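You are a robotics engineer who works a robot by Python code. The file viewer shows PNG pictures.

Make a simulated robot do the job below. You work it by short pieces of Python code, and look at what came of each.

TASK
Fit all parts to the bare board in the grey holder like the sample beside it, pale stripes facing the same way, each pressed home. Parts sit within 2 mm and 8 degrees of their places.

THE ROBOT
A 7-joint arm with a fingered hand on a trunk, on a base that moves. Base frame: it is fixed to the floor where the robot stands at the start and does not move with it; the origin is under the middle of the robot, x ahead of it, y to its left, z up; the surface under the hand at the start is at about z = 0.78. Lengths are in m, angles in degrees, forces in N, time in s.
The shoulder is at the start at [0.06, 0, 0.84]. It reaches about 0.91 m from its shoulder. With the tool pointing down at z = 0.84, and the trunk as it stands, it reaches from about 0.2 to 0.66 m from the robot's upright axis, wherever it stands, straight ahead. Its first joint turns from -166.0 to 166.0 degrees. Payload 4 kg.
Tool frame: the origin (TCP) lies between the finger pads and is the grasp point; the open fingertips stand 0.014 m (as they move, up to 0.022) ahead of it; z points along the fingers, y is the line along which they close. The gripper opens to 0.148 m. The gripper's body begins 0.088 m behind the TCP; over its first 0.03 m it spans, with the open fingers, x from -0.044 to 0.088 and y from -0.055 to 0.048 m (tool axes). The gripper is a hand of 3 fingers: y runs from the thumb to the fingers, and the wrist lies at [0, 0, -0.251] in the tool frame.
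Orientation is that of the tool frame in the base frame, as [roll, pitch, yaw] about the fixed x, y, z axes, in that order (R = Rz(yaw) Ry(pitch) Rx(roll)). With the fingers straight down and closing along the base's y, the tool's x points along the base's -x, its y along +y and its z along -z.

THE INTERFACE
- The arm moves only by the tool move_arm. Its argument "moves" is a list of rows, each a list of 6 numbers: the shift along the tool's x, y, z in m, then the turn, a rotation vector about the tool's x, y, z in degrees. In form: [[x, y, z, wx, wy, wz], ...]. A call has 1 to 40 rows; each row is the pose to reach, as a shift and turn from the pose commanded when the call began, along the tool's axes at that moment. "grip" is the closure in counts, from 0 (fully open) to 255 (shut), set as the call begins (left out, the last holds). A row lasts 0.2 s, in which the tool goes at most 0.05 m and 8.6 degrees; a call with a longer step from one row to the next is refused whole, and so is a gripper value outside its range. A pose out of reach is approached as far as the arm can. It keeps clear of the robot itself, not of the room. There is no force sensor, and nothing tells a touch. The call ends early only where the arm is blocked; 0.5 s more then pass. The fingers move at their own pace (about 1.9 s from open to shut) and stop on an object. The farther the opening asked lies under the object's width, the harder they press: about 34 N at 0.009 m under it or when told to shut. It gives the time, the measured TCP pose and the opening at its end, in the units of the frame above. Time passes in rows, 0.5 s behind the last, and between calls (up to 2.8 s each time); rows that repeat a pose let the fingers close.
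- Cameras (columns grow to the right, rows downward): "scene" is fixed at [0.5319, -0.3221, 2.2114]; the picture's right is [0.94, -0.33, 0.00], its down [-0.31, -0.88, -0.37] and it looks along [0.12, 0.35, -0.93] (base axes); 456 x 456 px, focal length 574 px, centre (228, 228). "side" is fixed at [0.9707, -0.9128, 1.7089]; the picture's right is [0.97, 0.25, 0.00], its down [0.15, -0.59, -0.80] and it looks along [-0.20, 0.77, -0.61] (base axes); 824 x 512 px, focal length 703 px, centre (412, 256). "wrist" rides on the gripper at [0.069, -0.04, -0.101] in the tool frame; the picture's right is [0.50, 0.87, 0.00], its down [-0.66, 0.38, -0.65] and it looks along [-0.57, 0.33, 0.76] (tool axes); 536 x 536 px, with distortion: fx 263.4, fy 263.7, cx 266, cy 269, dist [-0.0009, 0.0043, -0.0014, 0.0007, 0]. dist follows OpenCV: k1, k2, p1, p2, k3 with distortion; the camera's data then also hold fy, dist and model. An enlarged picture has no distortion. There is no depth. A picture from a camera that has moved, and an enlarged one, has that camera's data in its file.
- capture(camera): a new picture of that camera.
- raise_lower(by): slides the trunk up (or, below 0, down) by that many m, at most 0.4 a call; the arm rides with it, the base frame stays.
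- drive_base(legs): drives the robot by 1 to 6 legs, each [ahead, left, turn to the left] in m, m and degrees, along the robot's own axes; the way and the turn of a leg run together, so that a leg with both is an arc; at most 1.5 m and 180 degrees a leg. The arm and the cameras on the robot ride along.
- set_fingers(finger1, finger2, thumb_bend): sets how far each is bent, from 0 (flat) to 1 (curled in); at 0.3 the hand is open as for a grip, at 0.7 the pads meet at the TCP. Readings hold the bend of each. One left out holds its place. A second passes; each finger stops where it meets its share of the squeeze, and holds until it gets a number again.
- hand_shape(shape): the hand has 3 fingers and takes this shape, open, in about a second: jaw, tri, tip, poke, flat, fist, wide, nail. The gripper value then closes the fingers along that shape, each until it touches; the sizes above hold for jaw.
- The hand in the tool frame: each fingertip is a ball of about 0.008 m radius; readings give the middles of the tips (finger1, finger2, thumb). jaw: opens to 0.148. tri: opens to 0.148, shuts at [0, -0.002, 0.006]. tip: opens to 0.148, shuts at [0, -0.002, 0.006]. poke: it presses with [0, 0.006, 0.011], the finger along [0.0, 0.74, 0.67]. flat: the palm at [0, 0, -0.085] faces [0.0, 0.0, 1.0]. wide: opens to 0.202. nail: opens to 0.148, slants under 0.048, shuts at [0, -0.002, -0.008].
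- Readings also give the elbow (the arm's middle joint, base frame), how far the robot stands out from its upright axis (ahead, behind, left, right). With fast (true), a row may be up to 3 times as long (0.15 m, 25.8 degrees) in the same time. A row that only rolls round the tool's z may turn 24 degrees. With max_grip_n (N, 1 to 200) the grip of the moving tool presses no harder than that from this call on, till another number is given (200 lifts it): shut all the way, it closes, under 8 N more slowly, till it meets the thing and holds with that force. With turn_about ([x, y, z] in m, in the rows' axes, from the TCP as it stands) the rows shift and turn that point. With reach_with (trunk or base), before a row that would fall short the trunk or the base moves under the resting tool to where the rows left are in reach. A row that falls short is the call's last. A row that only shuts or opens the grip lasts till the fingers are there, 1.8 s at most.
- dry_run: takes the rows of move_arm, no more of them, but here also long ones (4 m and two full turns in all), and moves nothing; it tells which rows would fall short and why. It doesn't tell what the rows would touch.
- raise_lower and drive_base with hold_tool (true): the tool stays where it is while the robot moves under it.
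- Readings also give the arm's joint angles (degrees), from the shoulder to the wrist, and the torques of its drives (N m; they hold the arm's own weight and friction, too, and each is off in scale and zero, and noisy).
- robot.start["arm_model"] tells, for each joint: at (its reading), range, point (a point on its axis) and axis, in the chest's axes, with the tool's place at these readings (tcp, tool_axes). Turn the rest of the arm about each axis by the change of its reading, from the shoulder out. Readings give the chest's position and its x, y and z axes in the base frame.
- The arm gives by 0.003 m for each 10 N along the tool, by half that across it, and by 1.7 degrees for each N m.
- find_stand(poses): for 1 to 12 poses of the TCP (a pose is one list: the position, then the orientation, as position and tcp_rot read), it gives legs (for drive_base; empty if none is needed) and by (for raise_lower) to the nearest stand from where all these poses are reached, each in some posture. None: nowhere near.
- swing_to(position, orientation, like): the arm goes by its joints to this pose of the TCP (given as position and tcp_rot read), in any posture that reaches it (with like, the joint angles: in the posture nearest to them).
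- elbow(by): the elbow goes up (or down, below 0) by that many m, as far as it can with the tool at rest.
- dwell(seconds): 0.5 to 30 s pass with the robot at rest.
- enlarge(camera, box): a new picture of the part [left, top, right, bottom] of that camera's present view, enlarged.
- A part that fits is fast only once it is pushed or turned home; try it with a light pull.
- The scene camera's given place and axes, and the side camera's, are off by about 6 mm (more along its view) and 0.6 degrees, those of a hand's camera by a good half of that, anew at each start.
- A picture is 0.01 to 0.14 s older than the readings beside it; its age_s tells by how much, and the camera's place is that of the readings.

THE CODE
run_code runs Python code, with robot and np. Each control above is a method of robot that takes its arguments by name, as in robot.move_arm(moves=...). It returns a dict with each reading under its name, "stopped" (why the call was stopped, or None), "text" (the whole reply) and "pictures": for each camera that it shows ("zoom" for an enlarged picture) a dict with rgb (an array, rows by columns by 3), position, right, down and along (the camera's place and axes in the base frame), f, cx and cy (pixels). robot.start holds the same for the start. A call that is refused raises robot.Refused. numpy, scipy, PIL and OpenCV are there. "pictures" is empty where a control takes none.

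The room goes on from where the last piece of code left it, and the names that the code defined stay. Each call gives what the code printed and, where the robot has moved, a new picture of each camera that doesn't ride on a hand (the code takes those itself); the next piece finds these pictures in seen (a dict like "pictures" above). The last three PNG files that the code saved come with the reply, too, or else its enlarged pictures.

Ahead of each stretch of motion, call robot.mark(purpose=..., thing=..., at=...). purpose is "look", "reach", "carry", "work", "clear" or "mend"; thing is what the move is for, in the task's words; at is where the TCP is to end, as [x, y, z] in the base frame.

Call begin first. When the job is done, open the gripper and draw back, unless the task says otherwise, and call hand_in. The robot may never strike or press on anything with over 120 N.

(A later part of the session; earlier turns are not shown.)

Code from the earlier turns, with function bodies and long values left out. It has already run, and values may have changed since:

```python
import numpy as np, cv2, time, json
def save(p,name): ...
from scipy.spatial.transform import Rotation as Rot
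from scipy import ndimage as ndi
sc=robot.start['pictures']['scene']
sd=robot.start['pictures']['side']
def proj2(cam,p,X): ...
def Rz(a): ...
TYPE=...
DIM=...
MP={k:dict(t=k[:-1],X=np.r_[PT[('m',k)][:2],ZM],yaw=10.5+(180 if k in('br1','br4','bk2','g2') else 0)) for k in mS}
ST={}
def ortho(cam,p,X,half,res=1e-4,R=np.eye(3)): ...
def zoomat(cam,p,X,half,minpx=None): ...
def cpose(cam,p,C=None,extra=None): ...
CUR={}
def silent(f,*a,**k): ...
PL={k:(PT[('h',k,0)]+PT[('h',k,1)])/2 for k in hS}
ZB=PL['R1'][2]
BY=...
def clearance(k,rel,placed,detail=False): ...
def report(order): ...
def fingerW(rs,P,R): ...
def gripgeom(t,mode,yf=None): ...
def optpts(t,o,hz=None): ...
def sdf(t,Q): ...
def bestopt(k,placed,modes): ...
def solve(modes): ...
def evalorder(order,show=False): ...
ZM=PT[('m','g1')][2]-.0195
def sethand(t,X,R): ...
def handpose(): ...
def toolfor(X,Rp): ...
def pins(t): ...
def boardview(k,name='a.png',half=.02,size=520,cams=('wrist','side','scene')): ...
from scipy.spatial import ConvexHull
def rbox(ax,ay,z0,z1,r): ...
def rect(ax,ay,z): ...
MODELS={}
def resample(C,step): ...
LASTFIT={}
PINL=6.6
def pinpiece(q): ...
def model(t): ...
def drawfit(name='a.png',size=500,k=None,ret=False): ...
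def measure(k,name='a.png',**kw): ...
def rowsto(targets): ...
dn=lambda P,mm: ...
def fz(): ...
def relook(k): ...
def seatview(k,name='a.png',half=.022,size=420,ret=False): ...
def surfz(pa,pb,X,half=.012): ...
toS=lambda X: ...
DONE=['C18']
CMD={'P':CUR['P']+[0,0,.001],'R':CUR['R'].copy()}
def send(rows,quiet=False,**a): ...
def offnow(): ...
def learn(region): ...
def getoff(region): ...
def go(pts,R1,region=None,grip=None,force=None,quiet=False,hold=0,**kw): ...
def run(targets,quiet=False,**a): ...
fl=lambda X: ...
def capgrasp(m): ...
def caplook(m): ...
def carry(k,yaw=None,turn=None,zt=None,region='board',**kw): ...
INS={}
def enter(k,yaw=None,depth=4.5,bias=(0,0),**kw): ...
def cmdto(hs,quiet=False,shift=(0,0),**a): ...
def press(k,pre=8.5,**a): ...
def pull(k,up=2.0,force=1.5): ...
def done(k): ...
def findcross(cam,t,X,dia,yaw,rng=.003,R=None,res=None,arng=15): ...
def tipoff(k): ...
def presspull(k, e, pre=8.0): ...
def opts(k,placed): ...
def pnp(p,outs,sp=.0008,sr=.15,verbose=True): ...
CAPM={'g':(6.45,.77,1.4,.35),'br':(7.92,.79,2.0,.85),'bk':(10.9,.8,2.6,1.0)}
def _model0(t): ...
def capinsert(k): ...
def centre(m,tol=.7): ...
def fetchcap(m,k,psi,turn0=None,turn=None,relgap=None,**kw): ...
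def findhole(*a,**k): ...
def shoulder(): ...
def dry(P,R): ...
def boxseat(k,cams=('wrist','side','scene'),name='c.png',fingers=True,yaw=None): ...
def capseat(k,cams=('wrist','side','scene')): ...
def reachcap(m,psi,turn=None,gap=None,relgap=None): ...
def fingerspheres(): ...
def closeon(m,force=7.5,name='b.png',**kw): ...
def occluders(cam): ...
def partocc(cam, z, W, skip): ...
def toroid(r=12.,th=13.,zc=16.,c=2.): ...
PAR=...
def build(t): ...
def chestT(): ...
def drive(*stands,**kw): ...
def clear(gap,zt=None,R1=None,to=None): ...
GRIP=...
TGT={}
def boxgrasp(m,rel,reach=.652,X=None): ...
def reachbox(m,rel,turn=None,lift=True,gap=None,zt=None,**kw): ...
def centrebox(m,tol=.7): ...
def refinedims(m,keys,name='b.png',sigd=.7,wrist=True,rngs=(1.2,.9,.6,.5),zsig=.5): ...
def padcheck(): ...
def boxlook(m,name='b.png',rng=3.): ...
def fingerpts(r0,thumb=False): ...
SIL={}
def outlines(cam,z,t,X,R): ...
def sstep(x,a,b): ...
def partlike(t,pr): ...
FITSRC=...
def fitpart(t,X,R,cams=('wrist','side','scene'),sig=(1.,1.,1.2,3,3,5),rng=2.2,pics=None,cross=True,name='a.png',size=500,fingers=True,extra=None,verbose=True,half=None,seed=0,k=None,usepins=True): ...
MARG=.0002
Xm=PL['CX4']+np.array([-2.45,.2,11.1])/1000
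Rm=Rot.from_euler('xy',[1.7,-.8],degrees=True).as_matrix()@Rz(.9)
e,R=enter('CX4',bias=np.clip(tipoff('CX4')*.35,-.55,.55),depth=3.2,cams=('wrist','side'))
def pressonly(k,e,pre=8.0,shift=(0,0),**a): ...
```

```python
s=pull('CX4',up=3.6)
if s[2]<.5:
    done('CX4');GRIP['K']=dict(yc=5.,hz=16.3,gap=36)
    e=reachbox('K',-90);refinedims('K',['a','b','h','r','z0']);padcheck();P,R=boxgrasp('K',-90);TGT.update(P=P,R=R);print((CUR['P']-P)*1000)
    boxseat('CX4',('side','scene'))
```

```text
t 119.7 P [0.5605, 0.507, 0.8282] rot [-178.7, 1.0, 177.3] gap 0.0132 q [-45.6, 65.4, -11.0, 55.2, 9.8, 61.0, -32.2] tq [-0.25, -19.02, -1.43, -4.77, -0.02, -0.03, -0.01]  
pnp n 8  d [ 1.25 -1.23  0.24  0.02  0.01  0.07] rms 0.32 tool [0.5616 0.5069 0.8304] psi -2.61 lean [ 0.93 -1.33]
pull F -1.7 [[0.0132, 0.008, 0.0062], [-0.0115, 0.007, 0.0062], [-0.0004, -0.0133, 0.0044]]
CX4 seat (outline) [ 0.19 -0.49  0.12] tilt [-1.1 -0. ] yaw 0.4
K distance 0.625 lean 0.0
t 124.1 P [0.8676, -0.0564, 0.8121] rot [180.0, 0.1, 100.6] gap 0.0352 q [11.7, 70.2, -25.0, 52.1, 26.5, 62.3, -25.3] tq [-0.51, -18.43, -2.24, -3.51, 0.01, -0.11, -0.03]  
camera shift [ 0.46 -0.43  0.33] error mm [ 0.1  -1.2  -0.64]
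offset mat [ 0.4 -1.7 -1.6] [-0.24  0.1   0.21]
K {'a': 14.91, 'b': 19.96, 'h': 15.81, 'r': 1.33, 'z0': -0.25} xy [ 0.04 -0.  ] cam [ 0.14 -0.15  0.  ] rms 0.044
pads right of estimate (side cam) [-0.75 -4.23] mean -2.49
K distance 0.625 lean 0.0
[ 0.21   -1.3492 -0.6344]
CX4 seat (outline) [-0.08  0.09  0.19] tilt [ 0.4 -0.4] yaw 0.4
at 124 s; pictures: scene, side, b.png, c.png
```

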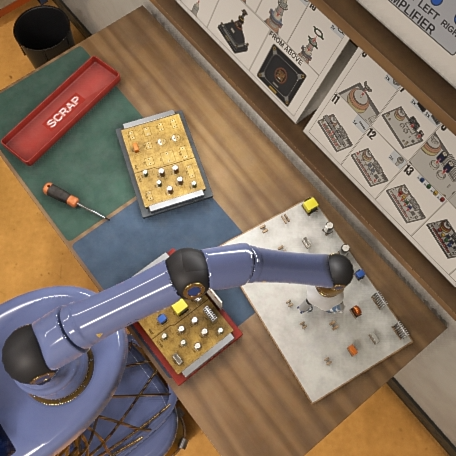

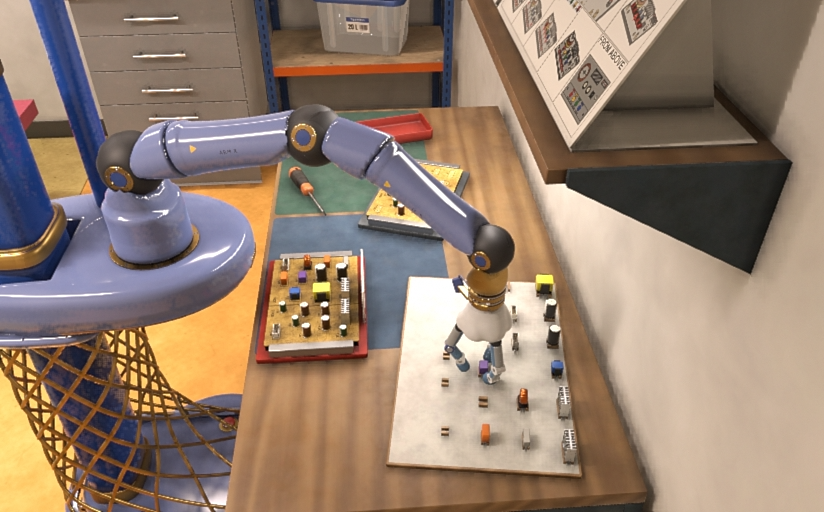

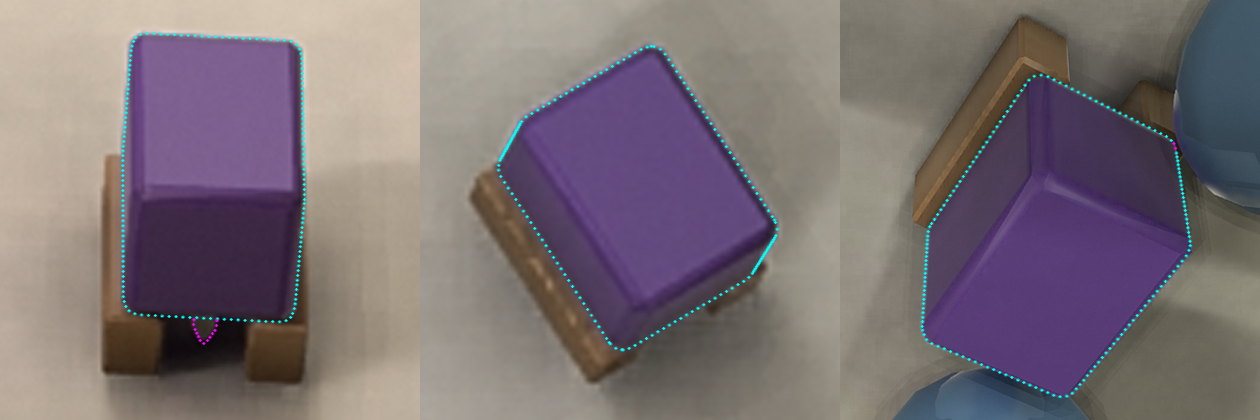

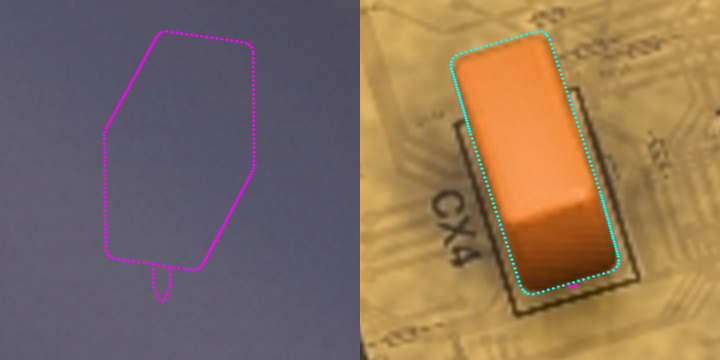

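```python
DIM['K']=(15,20,15.8)
e=centrebox('K')
PRE={}
if np.hypot(*e[:2])<.9: X,R=closeon('K',cams=('wrist','side'),name='a.png');drawfit('a.png',500)
```

```text
t 124.6 P [0.8663, -0.0546, 0.8116] rot [180.0, 0.1, 100.6] gap 0.0352 q [11.5, 70.0, -25.0, 52.4, 26.5, 62.2, -25.3] tq [-0.65, -18.31, -2.41, -4.01, -0.02, 0.1, -0.02]  
camera shift [ 1.28 -0.64  0.37] error mm [-0.19  0.23  0.34]
t 126.3 P [0.8663, -0.0547, 0.8115] rot [180.0, 0.1, 100.6] gap 0.0116 q [11.5, 70.0, -25.0, 52.4, 26.5, 62.2, -25.3] tq [-0.39, -18.13, -2.19, -3.59, -0.03, 0.03, -0.01]  
[[0.0176, 0.0087, 0.0052], [-0.0157, 0.0073, 0.0055], [-0.0003, -0.0059, 0.0047]]
fit K d [2.37 1.47 0.06 0.39 2.92 0.59] n {'wrist': 79, 'side': 44}  yaw 11.11 tilt [ 2.93 -0.38] sd tips [0.2  0.32 0.09]
in hand [ 0.92  7.34 15.87]
at 126 s; pictures: scene, side, b.png, a.png
```

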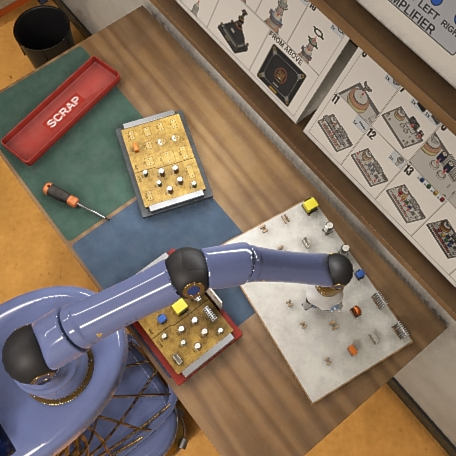

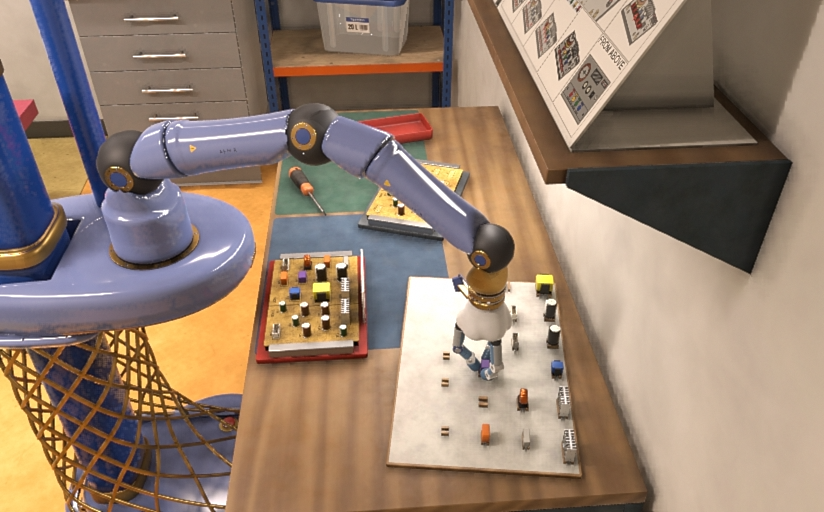

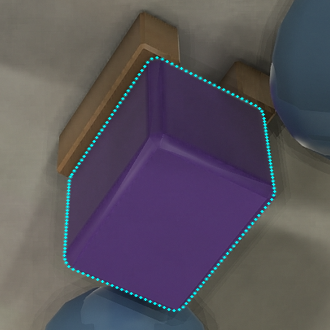

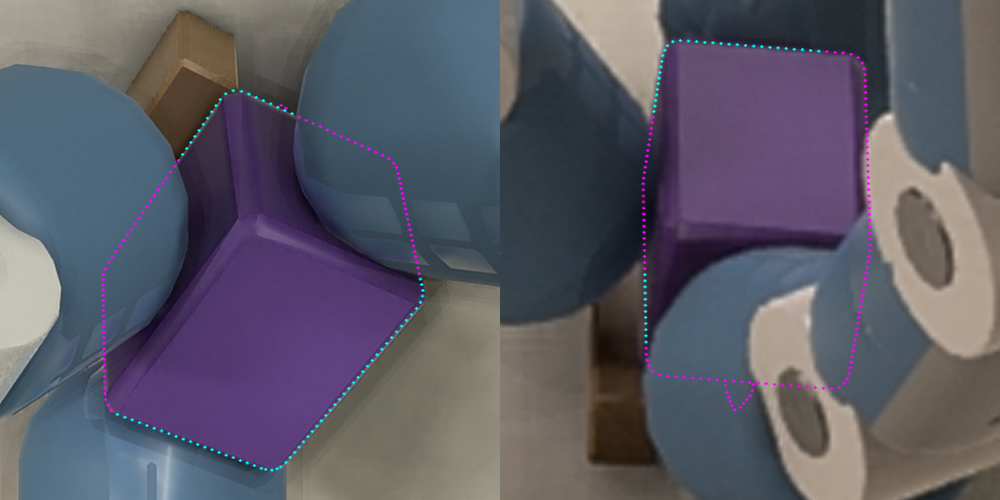

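```python
X,R=carry('K8',yaw=BY+180,turn=169);drawfit('a.png',480,'K8');print(ST['fingertips'])
```

```text
t 132.4 P [0.6038, 0.5143, 0.837] rot [177.1, 1.0, -91.4] gap 0.0103 q [-31.9, 72.9, 12.6, 38.0, -9.6, 70.4, -120.8] tq [-0.38, -19.53, 0.8, -4.16, 0.02, -0.06, 0.0]  
pnp n 12  d [ 1.57 -0.73  0.65 -0.1   0.01  0.15] rms 0.53 tool [0.605  0.5137 0.8388] psi 88.84 lean [-2.93  0.98]
fit K d [-1.   -0.28  0.55  0.36  0.52 -0.52] n {'wrist': 74, 'side': 71, 'scene': 34}  yaw 178.85 tilt [ 0.62 -0.2 ] sd tips [0.2  0.28 0.13]
K8 underside [-1.63 -1.99 11.84] pin tips [-1.7  -1.96  5.24] in hand [ 1.17  8.44 15.37] slip [ 0.25  1.09 -0.49]
offset board [-1.6 -1.8 -0.7] [-0.29  0.17  0.3 ]
[[0.0162, 0.0086, 0.0047], [-0.0136, 0.0081, 0.0052], [-0.0001, -0.0046, 0.0049]]
at 132 s; pictures: scene, side, a.png
```

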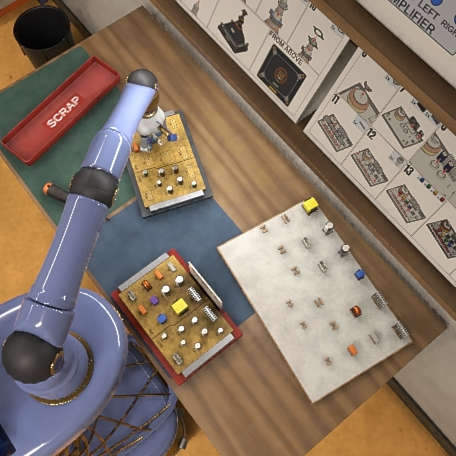

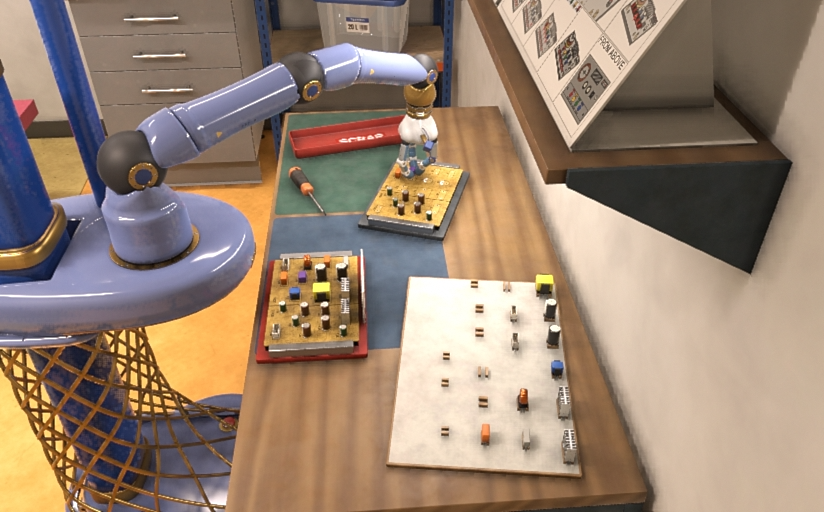

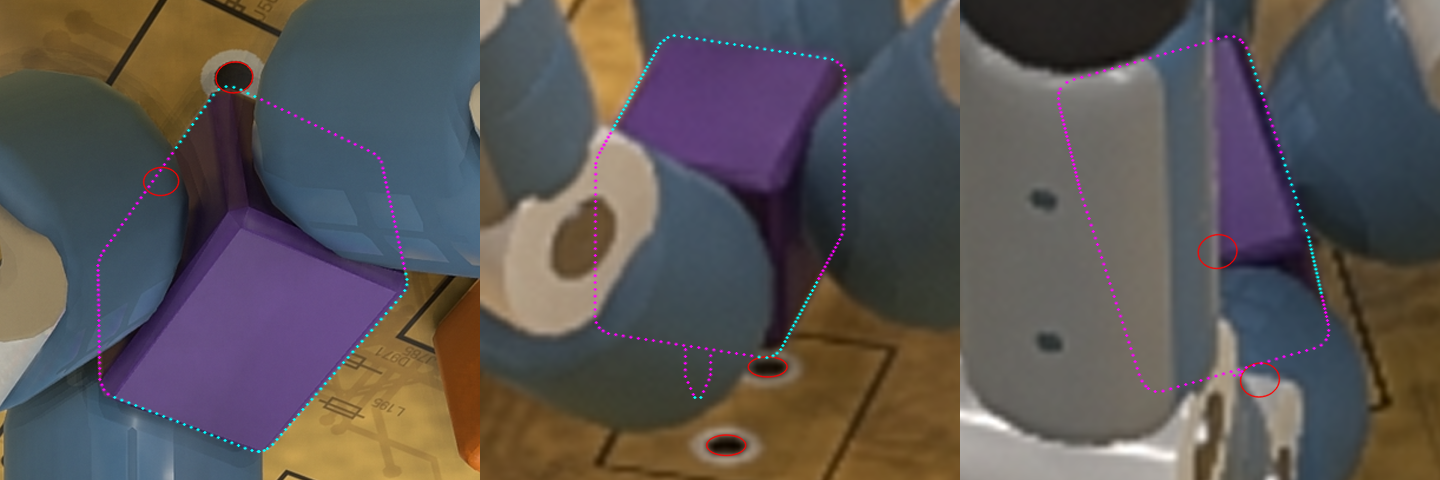

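```python
def ovs(e): 
    n=np.hypot(*e);return e/max(n,1e-6)*min(.35*n,.7)
def lineup(k,yaw=None,h=8.8,**kw):
    Pt,Rt=toolfor(PL[k]+np.r_[ovs(tipoff(k)),h]/1000,Rz(BY if yaw is None else yaw))
    run([((CUR['P']+Pt)/2,Rt),(Pt,Rt)]);return measure(k,sig=(.4,.4,.4,1,1,1.5),size=420,**kw)
def enter(k,yaw=None,depth=4.0,bias=(0,0),keep=True,**kw):
    X,R=handpose();h=(X-PL[k])[2]*1000;Rp=Rz(BY if yaw is None else yaw)
    dv=Rot.from_matrix(Rp@R.T).as_rotvec(degrees=True)
    if keep and np.abs(dv[:2]).max()<1.2 and abs(dv[2])<1.0: Rp=R      # small lean: leave the wrist alone
    Pt,Rt=toolfor(PL[k]+np.r_[bias,0]/1000+np.r_[Rp[:2,2]*.004,0],Rp);up=lambda mm:(Pt+[0,0,mm/1000],Rt)
    hs=[max(h-1.5,8.5),8.0,6.5,depth] if h>8.6 else [h,h-.3,min(h-.5,6.5),depth]
    run([up(a) for a in hs]);INS.update(k=k,cmd=depth,Pt=Pt,Rt=Rt,off=offnow());INS['C0']=CMD['P']-[0,0,depth/1000];INS['R0']=CMD['R'].copy()
    X,R=measure(k,sig=(.4,.4,1,1,1,1.5),size=420,**kw);e=(X-PL[k])*1000;print('F',fz());return e,R
lineup('K8',BY+180,name='b.png')
if np.hypot(*tipoff('K8'))<1.5: e,R=enter('K8',BY+180,bias=ovs(tipoff('K8')),depth=3.5)
```

```text
t 133.2 P [0.6045, 0.5156, 0.8347] rot [177.6, 1.0, -90.7] gap 0.0103 q [-32.2, 73.4, 12.4, 37.4, -9.9, 70.4, -121.0] tq [-0.38, -19.41, 0.9, -3.79, -0.03, -0.1, 0.02]  
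pnp n 12  d [ 1.37 -0.6  -0.41 -0.11  0.11  0.06] rms 0.56 tool [0.6054 0.5149 0.8358] psi 89.35 lean [-2.47  0.81]
fit K d [-0.04  0.03  0.08 -0.07  0.01 -0.7 ] n {'wrist': 74, 'side': 76, 'scene': 35}  yaw 178.66 tilt [0.16 0.01] sd tips [0.18 0.22 0.12]
K8 underside [-1.11 -0.92  8.89] pin tips [-1.13 -0.92  2.29] in hand [ 1.15  8.48 15.29] slip [-0.02  0.05 -0.08]
t 134.5 P [0.6045, 0.5166, 0.8293] rot [177.6, 1.0, -90.7] gap 0.0106 q [-32.4, 74.5, 12.4, 36.0, -10.0, 70.7, -121.1] tq [-0.45, -17.35, 0.85, -3.42, 0.0, -0.08, 0.0]  
pnp n 13  d [ 1.66 -0.61  0.44 -0.13  0.02  0.02] rms 0.51 tool [0.6059 0.5166 0.8317] psi 89.36 lean [-2.44  0.89]
fit K d [ 0.09  0.01  0.28 -0.19  0.    0.67] n {'wrist': 74, 'side': 78, 'scene': 32}  yaw 179.34 tilt [0.13 0.12] sd tips [0.18 0.23 0.13]
K8 underside [-0.56  0.8   5.  ] pin tips [-0.57  0.78 -1.6 ] in hand [ 1.16  8.4  15.01] slip [ 0.02 -0.08 -0.28]
F 3.4
at 135 s; pictures: scene, side, b.png, a.png
```

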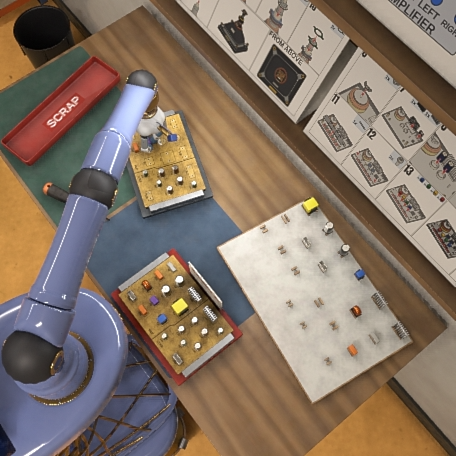

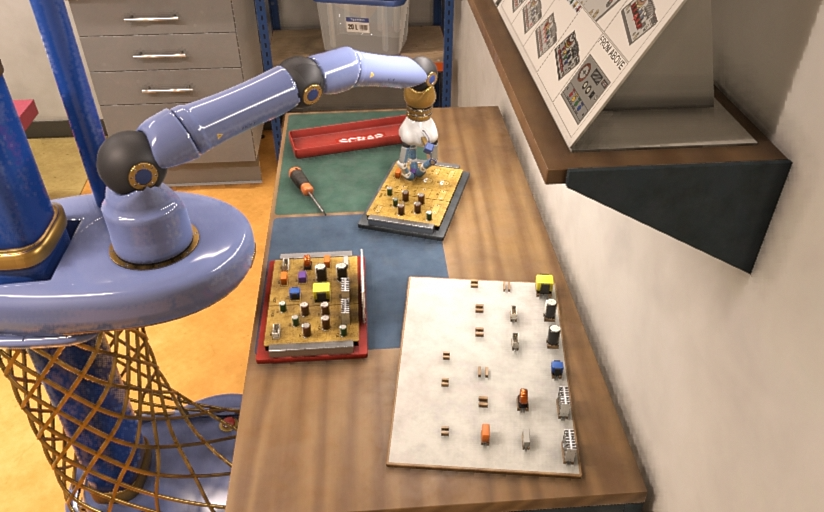

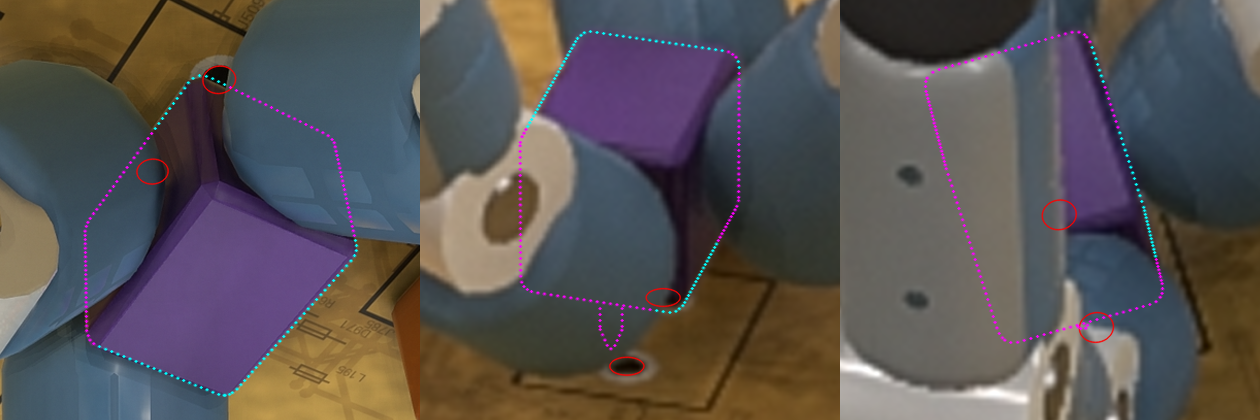

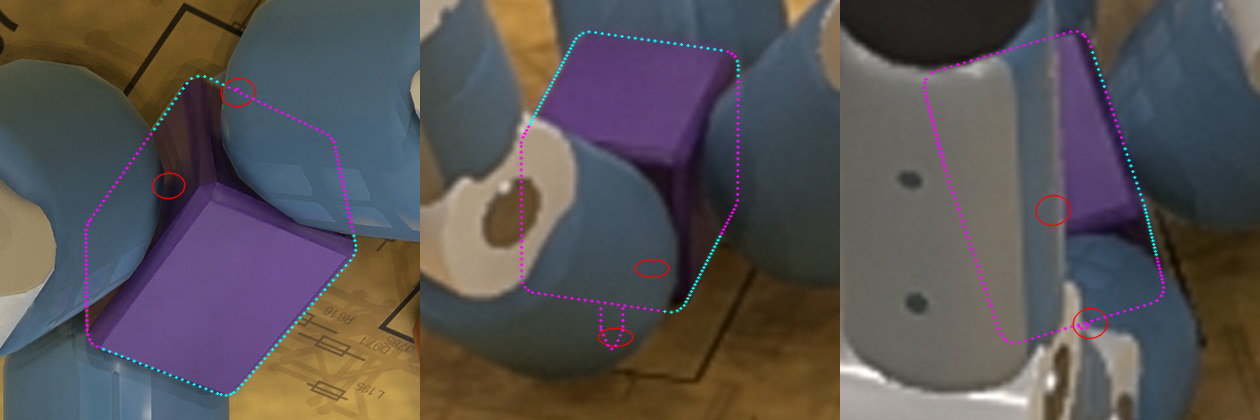

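```python
def finish(k,e,lim=.55,pre=8.0,**a):
    s=pressonly(k,e,pre,shift=-tipoff(k)*.6,**a)
    if s[2]<lim:
        s=pull(k,up=3.6)
        if s[2]<lim+.1: done(k);return True
    return False
ok=finish('K8',e);print(ok)
```

```text
t 135.9 P [0.6051, 0.5166, 0.8241] rot [177.8, 1.0, -90.7] gap 0.0109 q [-32.3, 75.0, 12.4, 36.2, -10.0, 69.9, -121.2] tq [0.17, -11.56, -0.16, -1.24, -0.22, 0.13, -0.02]  
pnp n 14  d [ 1.56 -1.31  0.19 -0.06  0.16  0.05] rms 0.51 tool [0.6067 0.5158 0.8259] psi 89.35 lean [-2.42  0.99]
F 12.3 [[0.0162, 0.0091, 0.0051], [-0.015, 0.0076, 0.0053], [0.0008, -0.0035, 0.0046]]
K8 seat (outline) [0.02 0.07 0.2 ] tilt [0.8 0. ] yaw 0.2
t 137.3 P [0.6057, 0.5169, 0.8268] rot [177.6, 1.1, -90.8] gap 0.0102 q [-32.3, 74.7, 12.4, 36.0, -10.1, 70.5, -121.1] tq [-0.52, -20.29, 1.1, -5.09, 0.0, -0.09, 0.0]  
pnp n 13  d [ 1.42 -0.74  0.73 -0.18  0.02  0.06] rms 0.56 tool [0.6066 0.5162 0.8291] psi 89.34 lean [-2.42  0.83]
pull F -1.2 [[0.0178, 0.0101, 0.0061], [-0.0167, 0.0077, 0.006], [0.0006, -0.0058, 0.0053]]
K8 seat (outline) [-0.13  0.01  0.21] tilt [1.1 0.3] yaw 0.2
True
at 137 s; pictures: scene, side, c.png
```

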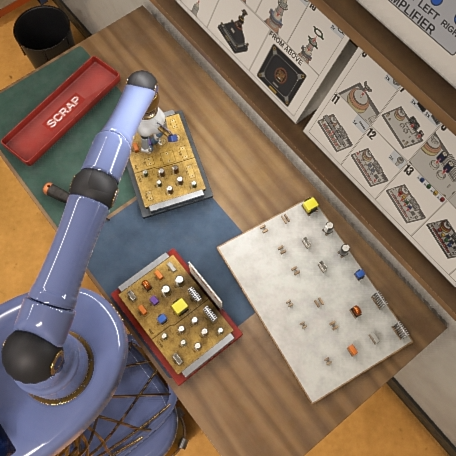

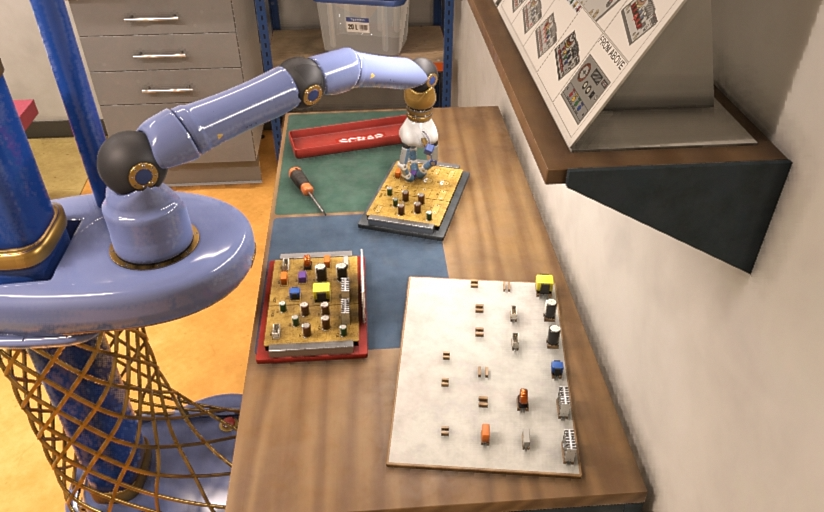

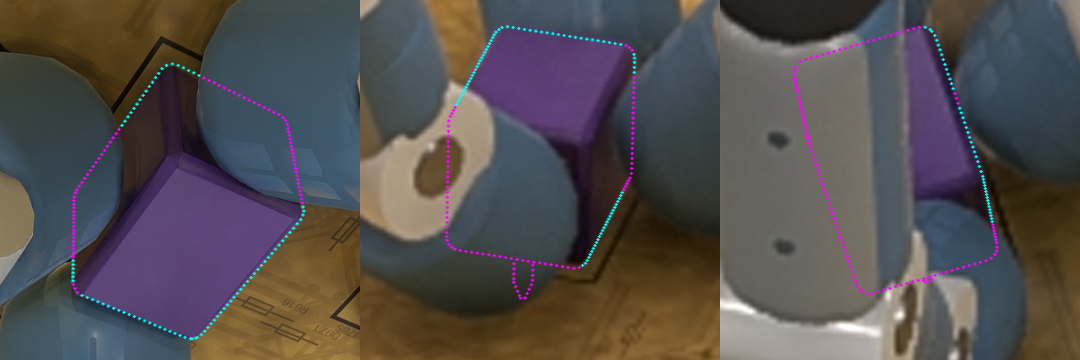

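```python
GRIP['CN']=dict(yc=5.5,hz=15.5,gap=27)
clear(.032,zt=.87)
robot.mark(purpose='reach',thing='white connector',at=fl(MP['CNb']['X']+[0,0,.0155]))
drive((.165,-.26,0))
e=reachbox('CNb',0,lift=False);refinedims('CNb',['a','b','h','z0']);padcheck();P,R=boxgrasp('CNb',0);TGT.update(P=P,R=R);print((CUR['P']-P)*1000)
boxseat('K8',('side','scene'),name=None);boxseat('CX4',('side','scene'))
```

```text
base [ 0.1647 -0.2615 -0.1066] t 140.0  reading-CMD [-1.9  0.9 -2.4]
CNb distance 0.651 lean 0.0
t 143.6 P [0.9161, 0.0262, 0.8096] rot [180.0, -0.1, -169.2] gap 0.0272 q [0.8, 76.7, -0.8, 34.3, 0.9, 69.2, -83.1] tq [-0.46, -19.31, -0.06, -3.84, -0.03, -0.1, 0.0]  
camera shift [ 0.85 -0.45 -0.64] error mm [-0.97  3.38 -2.18]
offset mat [-0.7  2.5 -3.5] [-0.16  0.29  0.45]
CN {'a': 10.09, 'b': 25.76, 'h': 12.13, 'z0': 0.36} xy [-0.31 -0.47] cam [-0.56 -0.55 -0.46] rms 0.057
pads right of estimate (side cam) [0.64 4.98] mean 2.81
CNb distance 0.651 lean 0.0
[-1.2236  3.306  -2.6445]
K8 seat (outline) [0.13 0.33 0.58] tilt [ 0.4 -0.7] yaw 0.5
CX4 seat (outline) [-0.07  0.08  0.2 ] tilt [ 0.4 -0.4] yaw 0.4
at 144 s; pictures: scene, side, b.png, c.png
```

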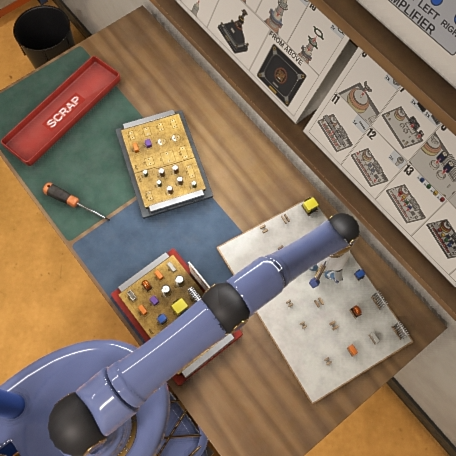

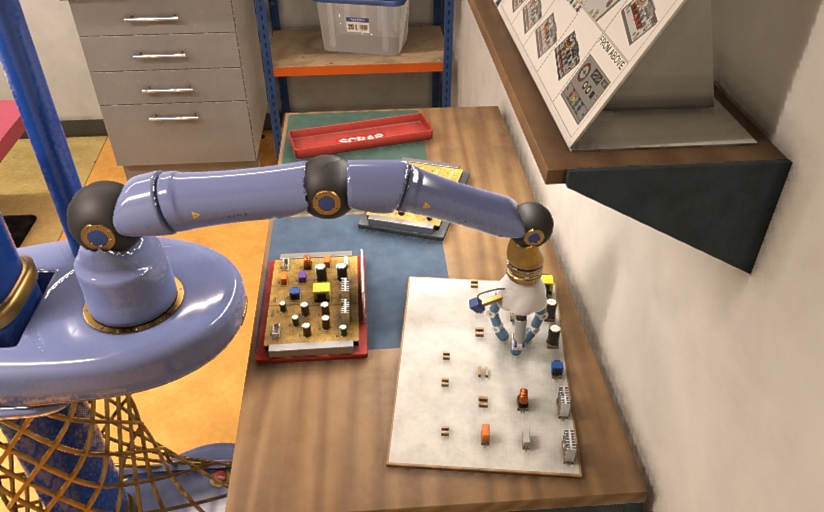

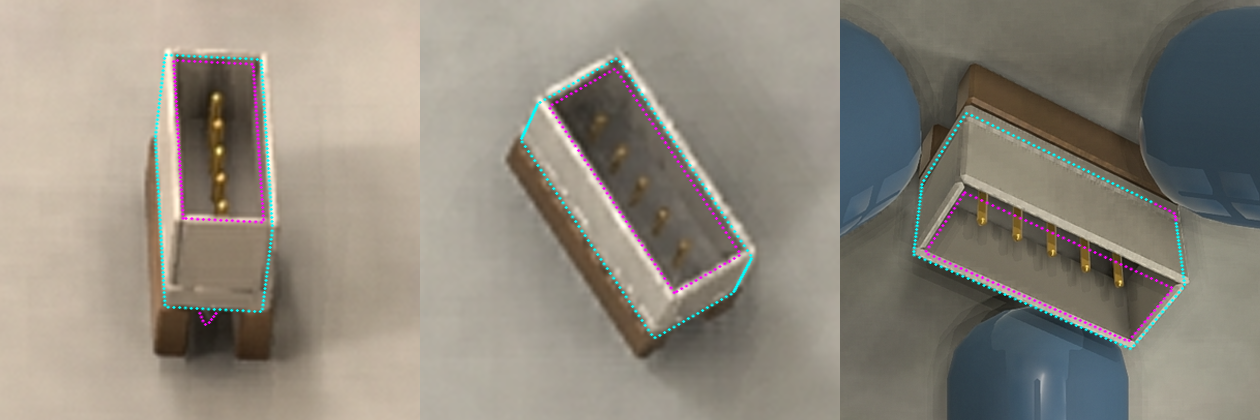

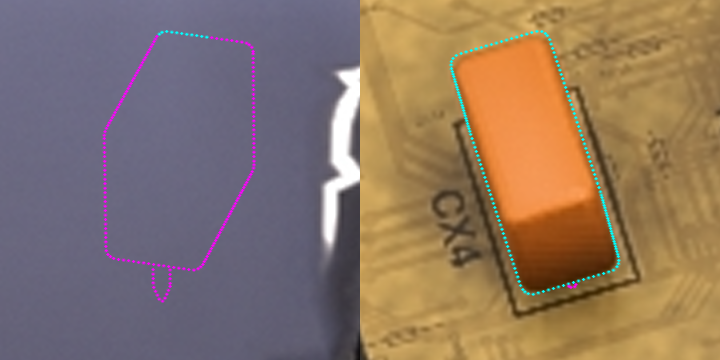

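```python
PAR['CN']=dict(a=11,b=26,h=12.3,r=.2,w=.9,z0=-.2);build('CN')
for m in('CNa','CNb'):
    X,R=fitpart('CN',MP[m]['X'],Rz(10.5),pics=MP[m]['pics'],sig=(1.,1.,.05,.05,.05,.1),rng=2,usepins=False,fingers=False,name=None);MP[m]['X']=np.r_[X[:2],ZM]
im1=drawfit(size=520,ret=True)
e=boxlook('CNb',name=None);im2=drawfit(size=520,ret=True);save(np.hstack([im1,im2]),'a.png')
P,R=boxgrasp('CNb',0);TGT.update(P=P,R=R);print((CUR['P']-P)*1000)
```

```text
fit CN d [-0.03  0.05  0.02 -0.02 -0.   -0.05] n {'side': 256, 'scene': 232}  yaw 10.45 tilt [-0.    0.02] sd tips [0.03 0.05 0.05]
fit CN d [ 0.27  0.51  0.02 -0.01 -0.01 -0.07] n {'side': 256, 'scene': 232}  yaw 10.43 tilt [-0.01  0.01] sd tips [0.03 0.05 0.05]
camera shift [ 0.38 -0.72  0.04] error mm [-1.13  3.59 -1.5 ]
CNb distance 0.652 lean 0.0
[-1.4031  3.0771 -1.5028]
at 144 s; pictures: a.png
```

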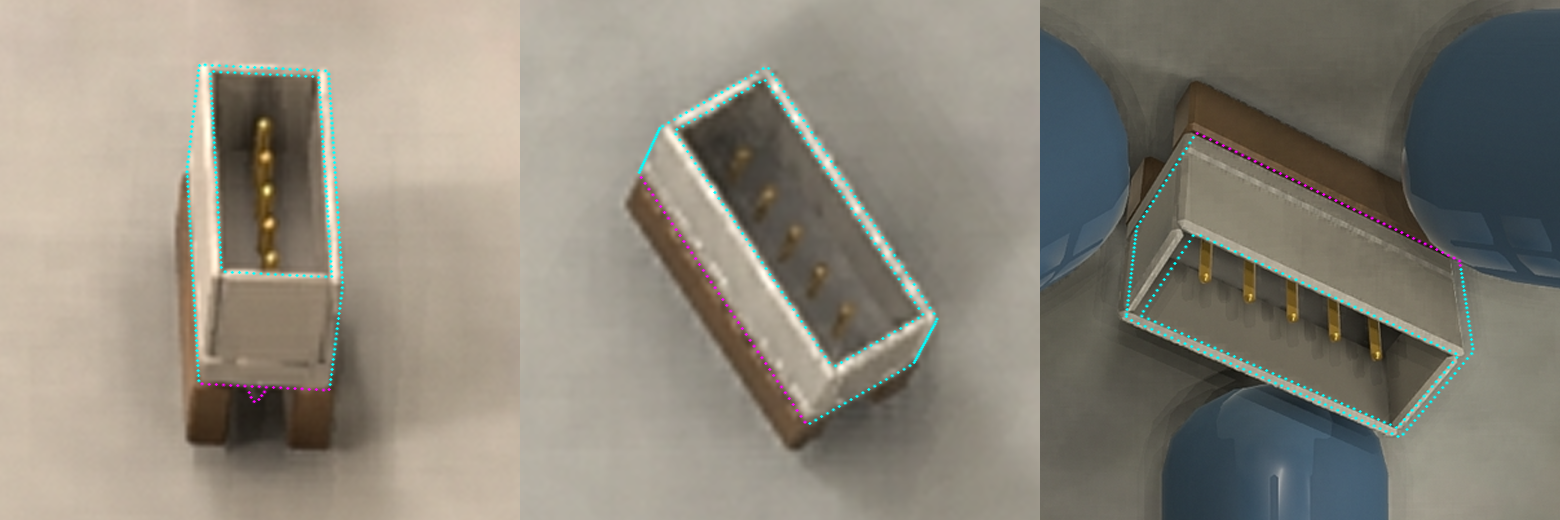

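```python
RIDGE={'CN':{0},'HS':set(range(2,18))}
def build(t):
    p=PAR[t];z0=p.get('z0',0)
    if t in('CX','K','R'): M=[rbox(p['a'],p['b'],z0,p['h'],p['r'])],[]
    elif t=='CN': M=[rbox(p['a'],p['b'],z0,p['h'],p['r'])],[rect(p['a']-p['w'],p['b']-p['w'],p['h']-.1)]
    elif t=='HS':
        sp=p.get('sp',1.5);yy=np.linspace(-1,1,8)*(p['b']/2-.6)
        M=[rbox(p['a'],p['b'],z0,p['h'],p['r'])],[np.array([[s*sp,-p['b']/2,p['h']],[s*sp,p['b']/2,p['h']]]) for s in(-1,1)]+[np.array([[s*(sp+.8),y,p['h']],[s*(p['a']/2-.3),y,p['h']]]) for y in yy for s in(-1,1)]
    elif t=='L': M=[rbox(p['a'],p['b'],z0,p['hb'],.3),toroid(p['R'],p['th'],p['h']-p['R'],p['r'])],[]
    else: M=[rbox(p['a'],p['yb'],p['hb'],p['h'],p['r']),rbox(p['ca'],p['b'],p['hb'],p['ch'],.5),rbox(p['ba'],p['bb'],z0,p['hb'],.3)],[]
    MODELS[t]=M
def outlines(cam,z,t,X,R):
    pieces,curves=model(t);out=[]
    for V in pieces:
        q=proj2(cam,z,V/1000@R.T+X);hv=ConvexHull(q).vertices;out.append(V[np.r_[hv,hv[0]]])
    res=[];o,Rc=cpose(cam,z);ol=R.T@(o-X)*1000;eqs=[ConvexHull(V).equations for V in pieces]
    for i,C in enumerate(out+list(curves)):
        Q,T=resample(C,.6);ok=np.ones(len(Q),bool);outer=np.full(len(Q),i<len(out));rid=np.full(len(Q),i-len(out) in RIDGE.get(t,()));pin=np.full(len(Q),len(out)-2<=i<len(out))
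        if i<len(out):
            D=ol-Q;D/=np.linalg.norm(D,axis=1)[:,None]
            for j,eq in enumerate(eqs):
                if j!=i:
                    num=-(Q@eq[:,:3].T+eq[:,3]-.15);den=D@eq[:,:3].T;tt=num/np.where(abs(den)<1e-9,1e-9,den)
                    tin=np.where(den<0,tt,-1e9).max(1);tout=np.where(den>0,tt,1e9).min(1);ok&=~((tin<tout)&(tout>0))
            if t=='CN': ok&=Q[:,2]<PAR[t]['h']-.8
            if t=='HS' and i==0: ok&=(abs(Q[:,1])>PAR[t]['b']/2-.8)
        res.append((Q[ok],T[ok],outer[ok],rid[ok],pin[ok]))
    for j,kk in enumerate(('s','ridge','pin')): SIL[kk]=np.concatenate([r[2+j] for r in res])
    return np.vstack([r[0] for r in res]),np.vstack([r[1] for r in res])
FITSRC=FITSRC.replace("if not usepins: ok&=Q[:,2]>-.05","if not usepins: ok&=~SIL['pin']").replace("body=sil&(Q[:,2]>-.05);g[body]*=gate[body]","body=sil&~SIL['pin'];g[body]*=gate[body]\n                rd=SIL['ridge'];g[rd]=np.clip(-ndi.gaussian_filter1d(((pr[rd]+5)**.75/3).mean(2),10.,axis=1,order=2),0,None)/.04**2*1.2").replace("ok&=(W[:,2]>ZB-.0003)|(W[:,1]<.3)","ok&=(W[:,2]>ZB-.0003)|(W[:,1]<.3)|~SIL['pin']")
exec(FITSRC)
for t in PAR: build(t)
for m in('CNa','CNb'):
    X,R=fitpart('CN',MP[m]['X'],Rz(10.5),pics=MP[m]['pics'],sig=(1.,1.,.05,.05,.05,.1),rng=2,usepins=False,fingers=False,name=None);MP[m]['X']=np.r_[X[:2],ZM]
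im1=drawfit(size=520,ret=True)
e=boxlook('CNb',name=None);im2=drawfit(size=520,ret=True);save(np.hstack([im1,im2]),'a.png')
P,R=boxgrasp('CNb',0);TGT.update(P=P,R=R);print((CUR['P']-P)*1000)
```

```text
fit CN d [ 0.03  0.09  0.06 -0.01 -0.01 -0.06] n {'side': 217, 'scene': 217}  yaw 10.44 tilt [-0.01  0.01] sd tips [0.03 0.05 0.05]
fit CN d [ 0.04  0.08  0.07 -0.   -0.02 -0.05] n {'side': 217, 'scene': 217}  yaw 10.45 tilt [-0.02  0.  ] sd tips [0.03 0.05 0.05]
camera shift [ 0.68 -0.56 -0.32] error mm [-1.1   3.23 -1.87]
CNb distance 0.652 lean 0.0
[-1.1419  3.1575 -1.8676]
at 144 s; pictures: a.png
```

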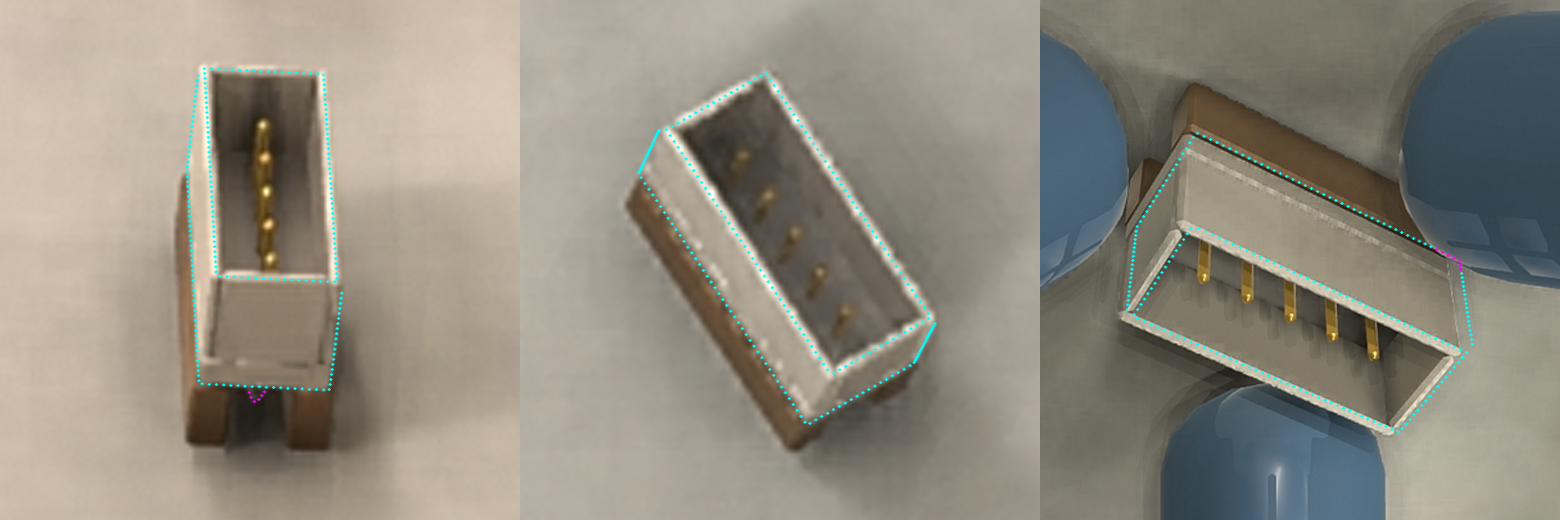

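```python
z=LASTFIT['pics']['wrist'];X=MP['CNb']['X'];ims=[]
for c,zz in(('wrist',z),('scene',MP['CNb']['pics']['scene']),('side',MP['CNb']['pics']['side'])):
    im,f=ortho(c,zz,X+[0,0,.0122],.016,4e-5,Rz(10.5));n=len(im);cc=(n-1)/2
    for a,b_,col in((11,26,(255,0,0)),(9.2,24.2,(0,255,255))):
        for sx in(-1,1):
            for sy in(-1,1): cv2.drawMarker(im,(int(cc+sx*a/2*25),int(cc+sy*b_/2*25)),col,cv2.MARKER_CROSS,40,1)
    ims.append(im[:,150:650])
save(np.hstack(ims),'a.png')
```

```text
at 144 s; pictures: a.png
```

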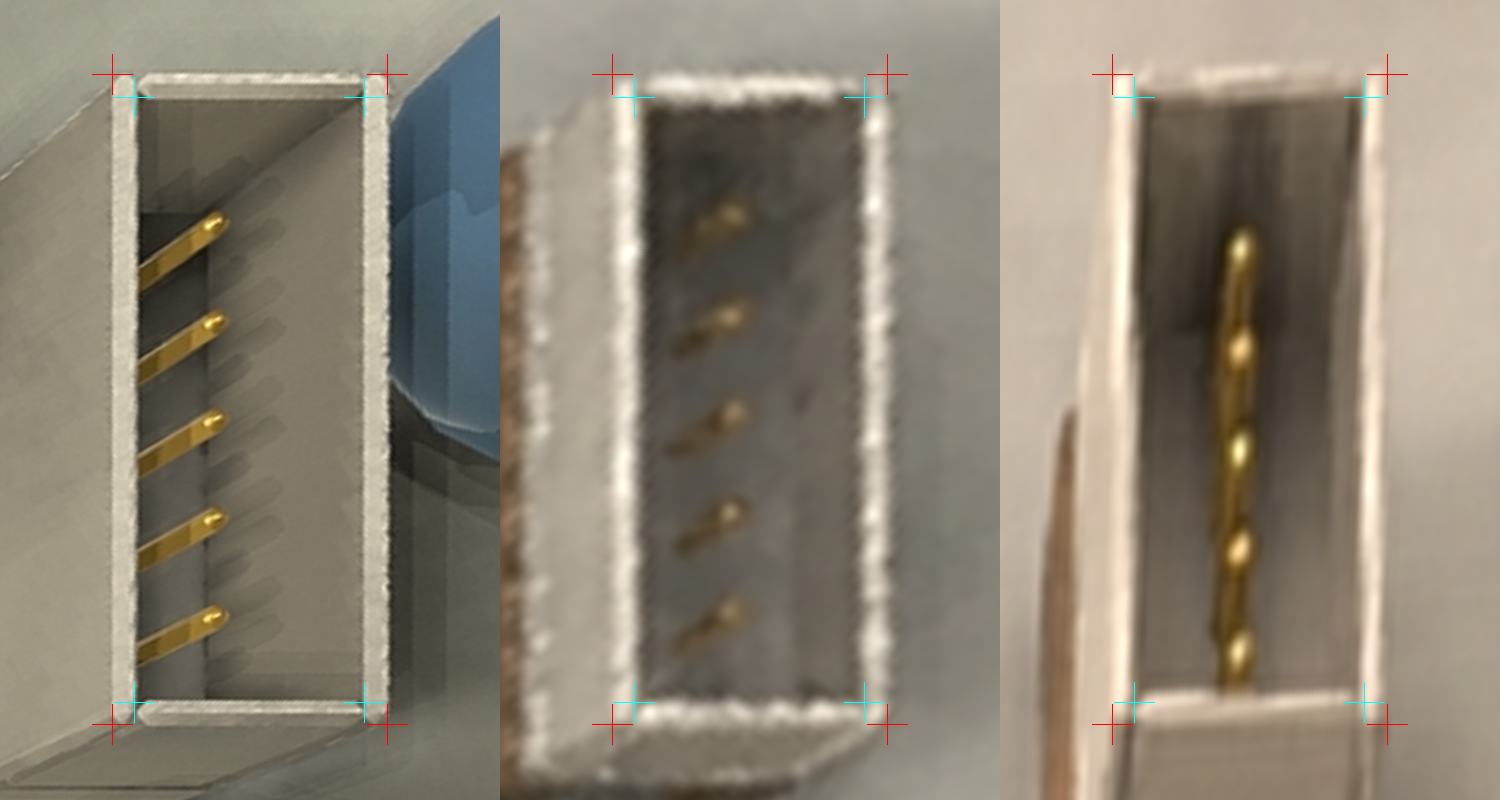

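```python
DIM['CN']=(11,26,12.3)
def centrebox(m,tol=.7,ztol=.8):
    for i in range(2):
        e=(CUR['P']-TGT['P'])*1000
        if np.hypot(*e[:2])<(tol if i==0 else tol+.3) and abs(e[2])<(ztol if i==0 else ztol+.4): break
        run([(CUR['P']-np.r_[e[:2]-ovs(e[:2])*.7,e[2]*.8]/1000,CUR['R'])]*2);e=boxlook(m,rng=2,name=None)
    return e
e=centrebox('CNb')
if np.hypot(*e[:2])<1. and abs(e[2])<1.2: X,R=closeon('CNb',cams=('wrist',),name='a.png');drawfit('a.png',560)
```

```text
t 144.0 P [0.9174, 0.0243, 0.813] rot [180.0, -0.1, -169.2] gap 0.0272 q [1.1, 76.6, -0.7, 34.1, 0.9, 69.5, -83.4] tq [-0.53, -18.96, -0.12, -4.61, 0.01, 0.15, -0.04]  
camera shift [ 0.46 -0.   -0.46] error mm [-0.03  1.28  0.81]
t 144.5 P [0.9162, 0.0237, 0.811] rot [180.0, -0.1, -169.2] gap 0.0272 q [1.1, 76.4, -0.7, 34.4, 0.9, 69.3, -83.4] tq [-0.59, -19.07, 0.11, -4.18, -0.06, 0.07, 0.02]  
camera shift [ 1.2  -1.29  0.26] error mm [0.44 0.17 0.33]
t 145.9 P [0.9161, 0.0237, 0.8109] rot [180.0, -0.1, -169.2] gap 0.0102 q [1.1, 76.4, -0.7, 34.4, 0.9, 69.3, -83.4] tq [-0.32, -18.95, -0.25, -4.2, -0.04, 0.03, -0.02]  
[[0.0113, 0.0067, 0.0061], [-0.011, 0.0056, 0.0057], [0.0006, -0.0129, 0.0055]]
fit CN d [ 0.26 -0.18  0.01 -0.08  0.53  1.24] n {'wrist': 89}  yaw 11.74 tilt [0.53 0.09] sd tips [0.3  0.41 0.33]
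in hand [ 0.23  5.17 15.13]
at 146 s; pictures: scene, side, a.png
```

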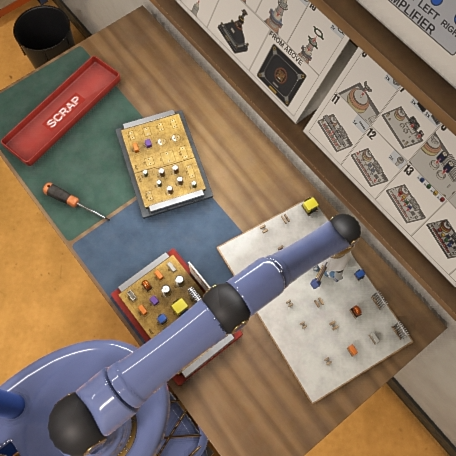

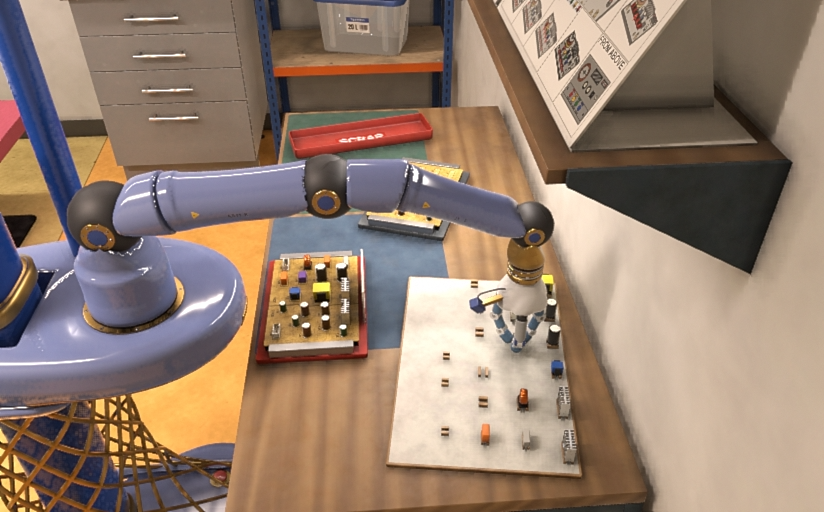

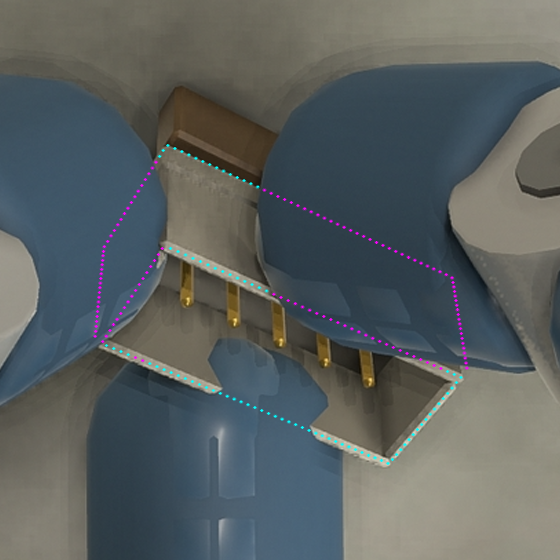

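```python
def handclear(k,yaw,extra=0.,sink=2.5,gap=None):
    Pt,Rt=toolfor(PL[k]-[0,0,sink/1000],Rz(yaw));tp=np.array(ST['fingertips']);out={}
    for i,a in enumerate((30,150,270)):
        e=Rz(a)[:,0];r0=tp[i]@e*1000+1+extra if gap is None else gap/2+8
        F=fingerpts(r0,i==2);W=Pt+(np.outer(F[:,0],e)+np.outer(-F[:,1],[0,0,1]))/1000@Rt.T
        for n in DONE:
            if n==k: continue
            c=float((sdf(TYPE[n],(W-PL[n])@Rz(BY)*1000)-F[:,2]).min())
            if c<12: out[n,i]=round(c,1)
    return out
print(handclear('CN20',BY+180),handclear('CN20',BY+180,gap=22))
X,R=carry('CN20',yaw=BY+180,turn=-191);drawfit('a.png',480,'CN20');print(ST['fingertips'])
```

```text
{('C16', 0): 10.1} {('C16', 0): 7.4}
t 152.6 P [0.5545, 0.3714, 0.8361] rot [179.8, 0.4, -1.4] gap 0.0097 q [-63.6, 66.7, -37.8, 61.6, 39.3, 63.6, 136.5] tq [-0.73, -17.95, -3.67, -3.17, -0.01, -0.16, 0.0]  
pnp n 1  d [ 0.9  -0.5  -0.46 -0.05 -0.07 -0.01] rms 0.06 tool [0.5554 0.3714 0.8371] psi 178.64 lean [-0.37 -0.26]
fit CN d [ 0.36 -0.9   0.22  0.81 -0.04  0.05] n {'wrist': 89, 'side': 156, 'scene': 106}  yaw 179.65 tilt [-0.06 -0.61] sd tips [0.09 0.11 0.07]
CN20 underside [ 0.52 -0.38 10.21] pin tips [ 0.52 -0.31  3.61] in hand [ 0.61  5.97 14.91] slip [ 0.39  0.81 -0.22]
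offset board [-1.6 -0.2 -1.7] [-0.35  0.14  0.53]
[[0.0108, 0.0074, 0.0064], [-0.0103, 0.007, 0.0058], [-0.0012, -0.0122, 0.0059]]
at 153 s; pictures: scene, side, a.png
```

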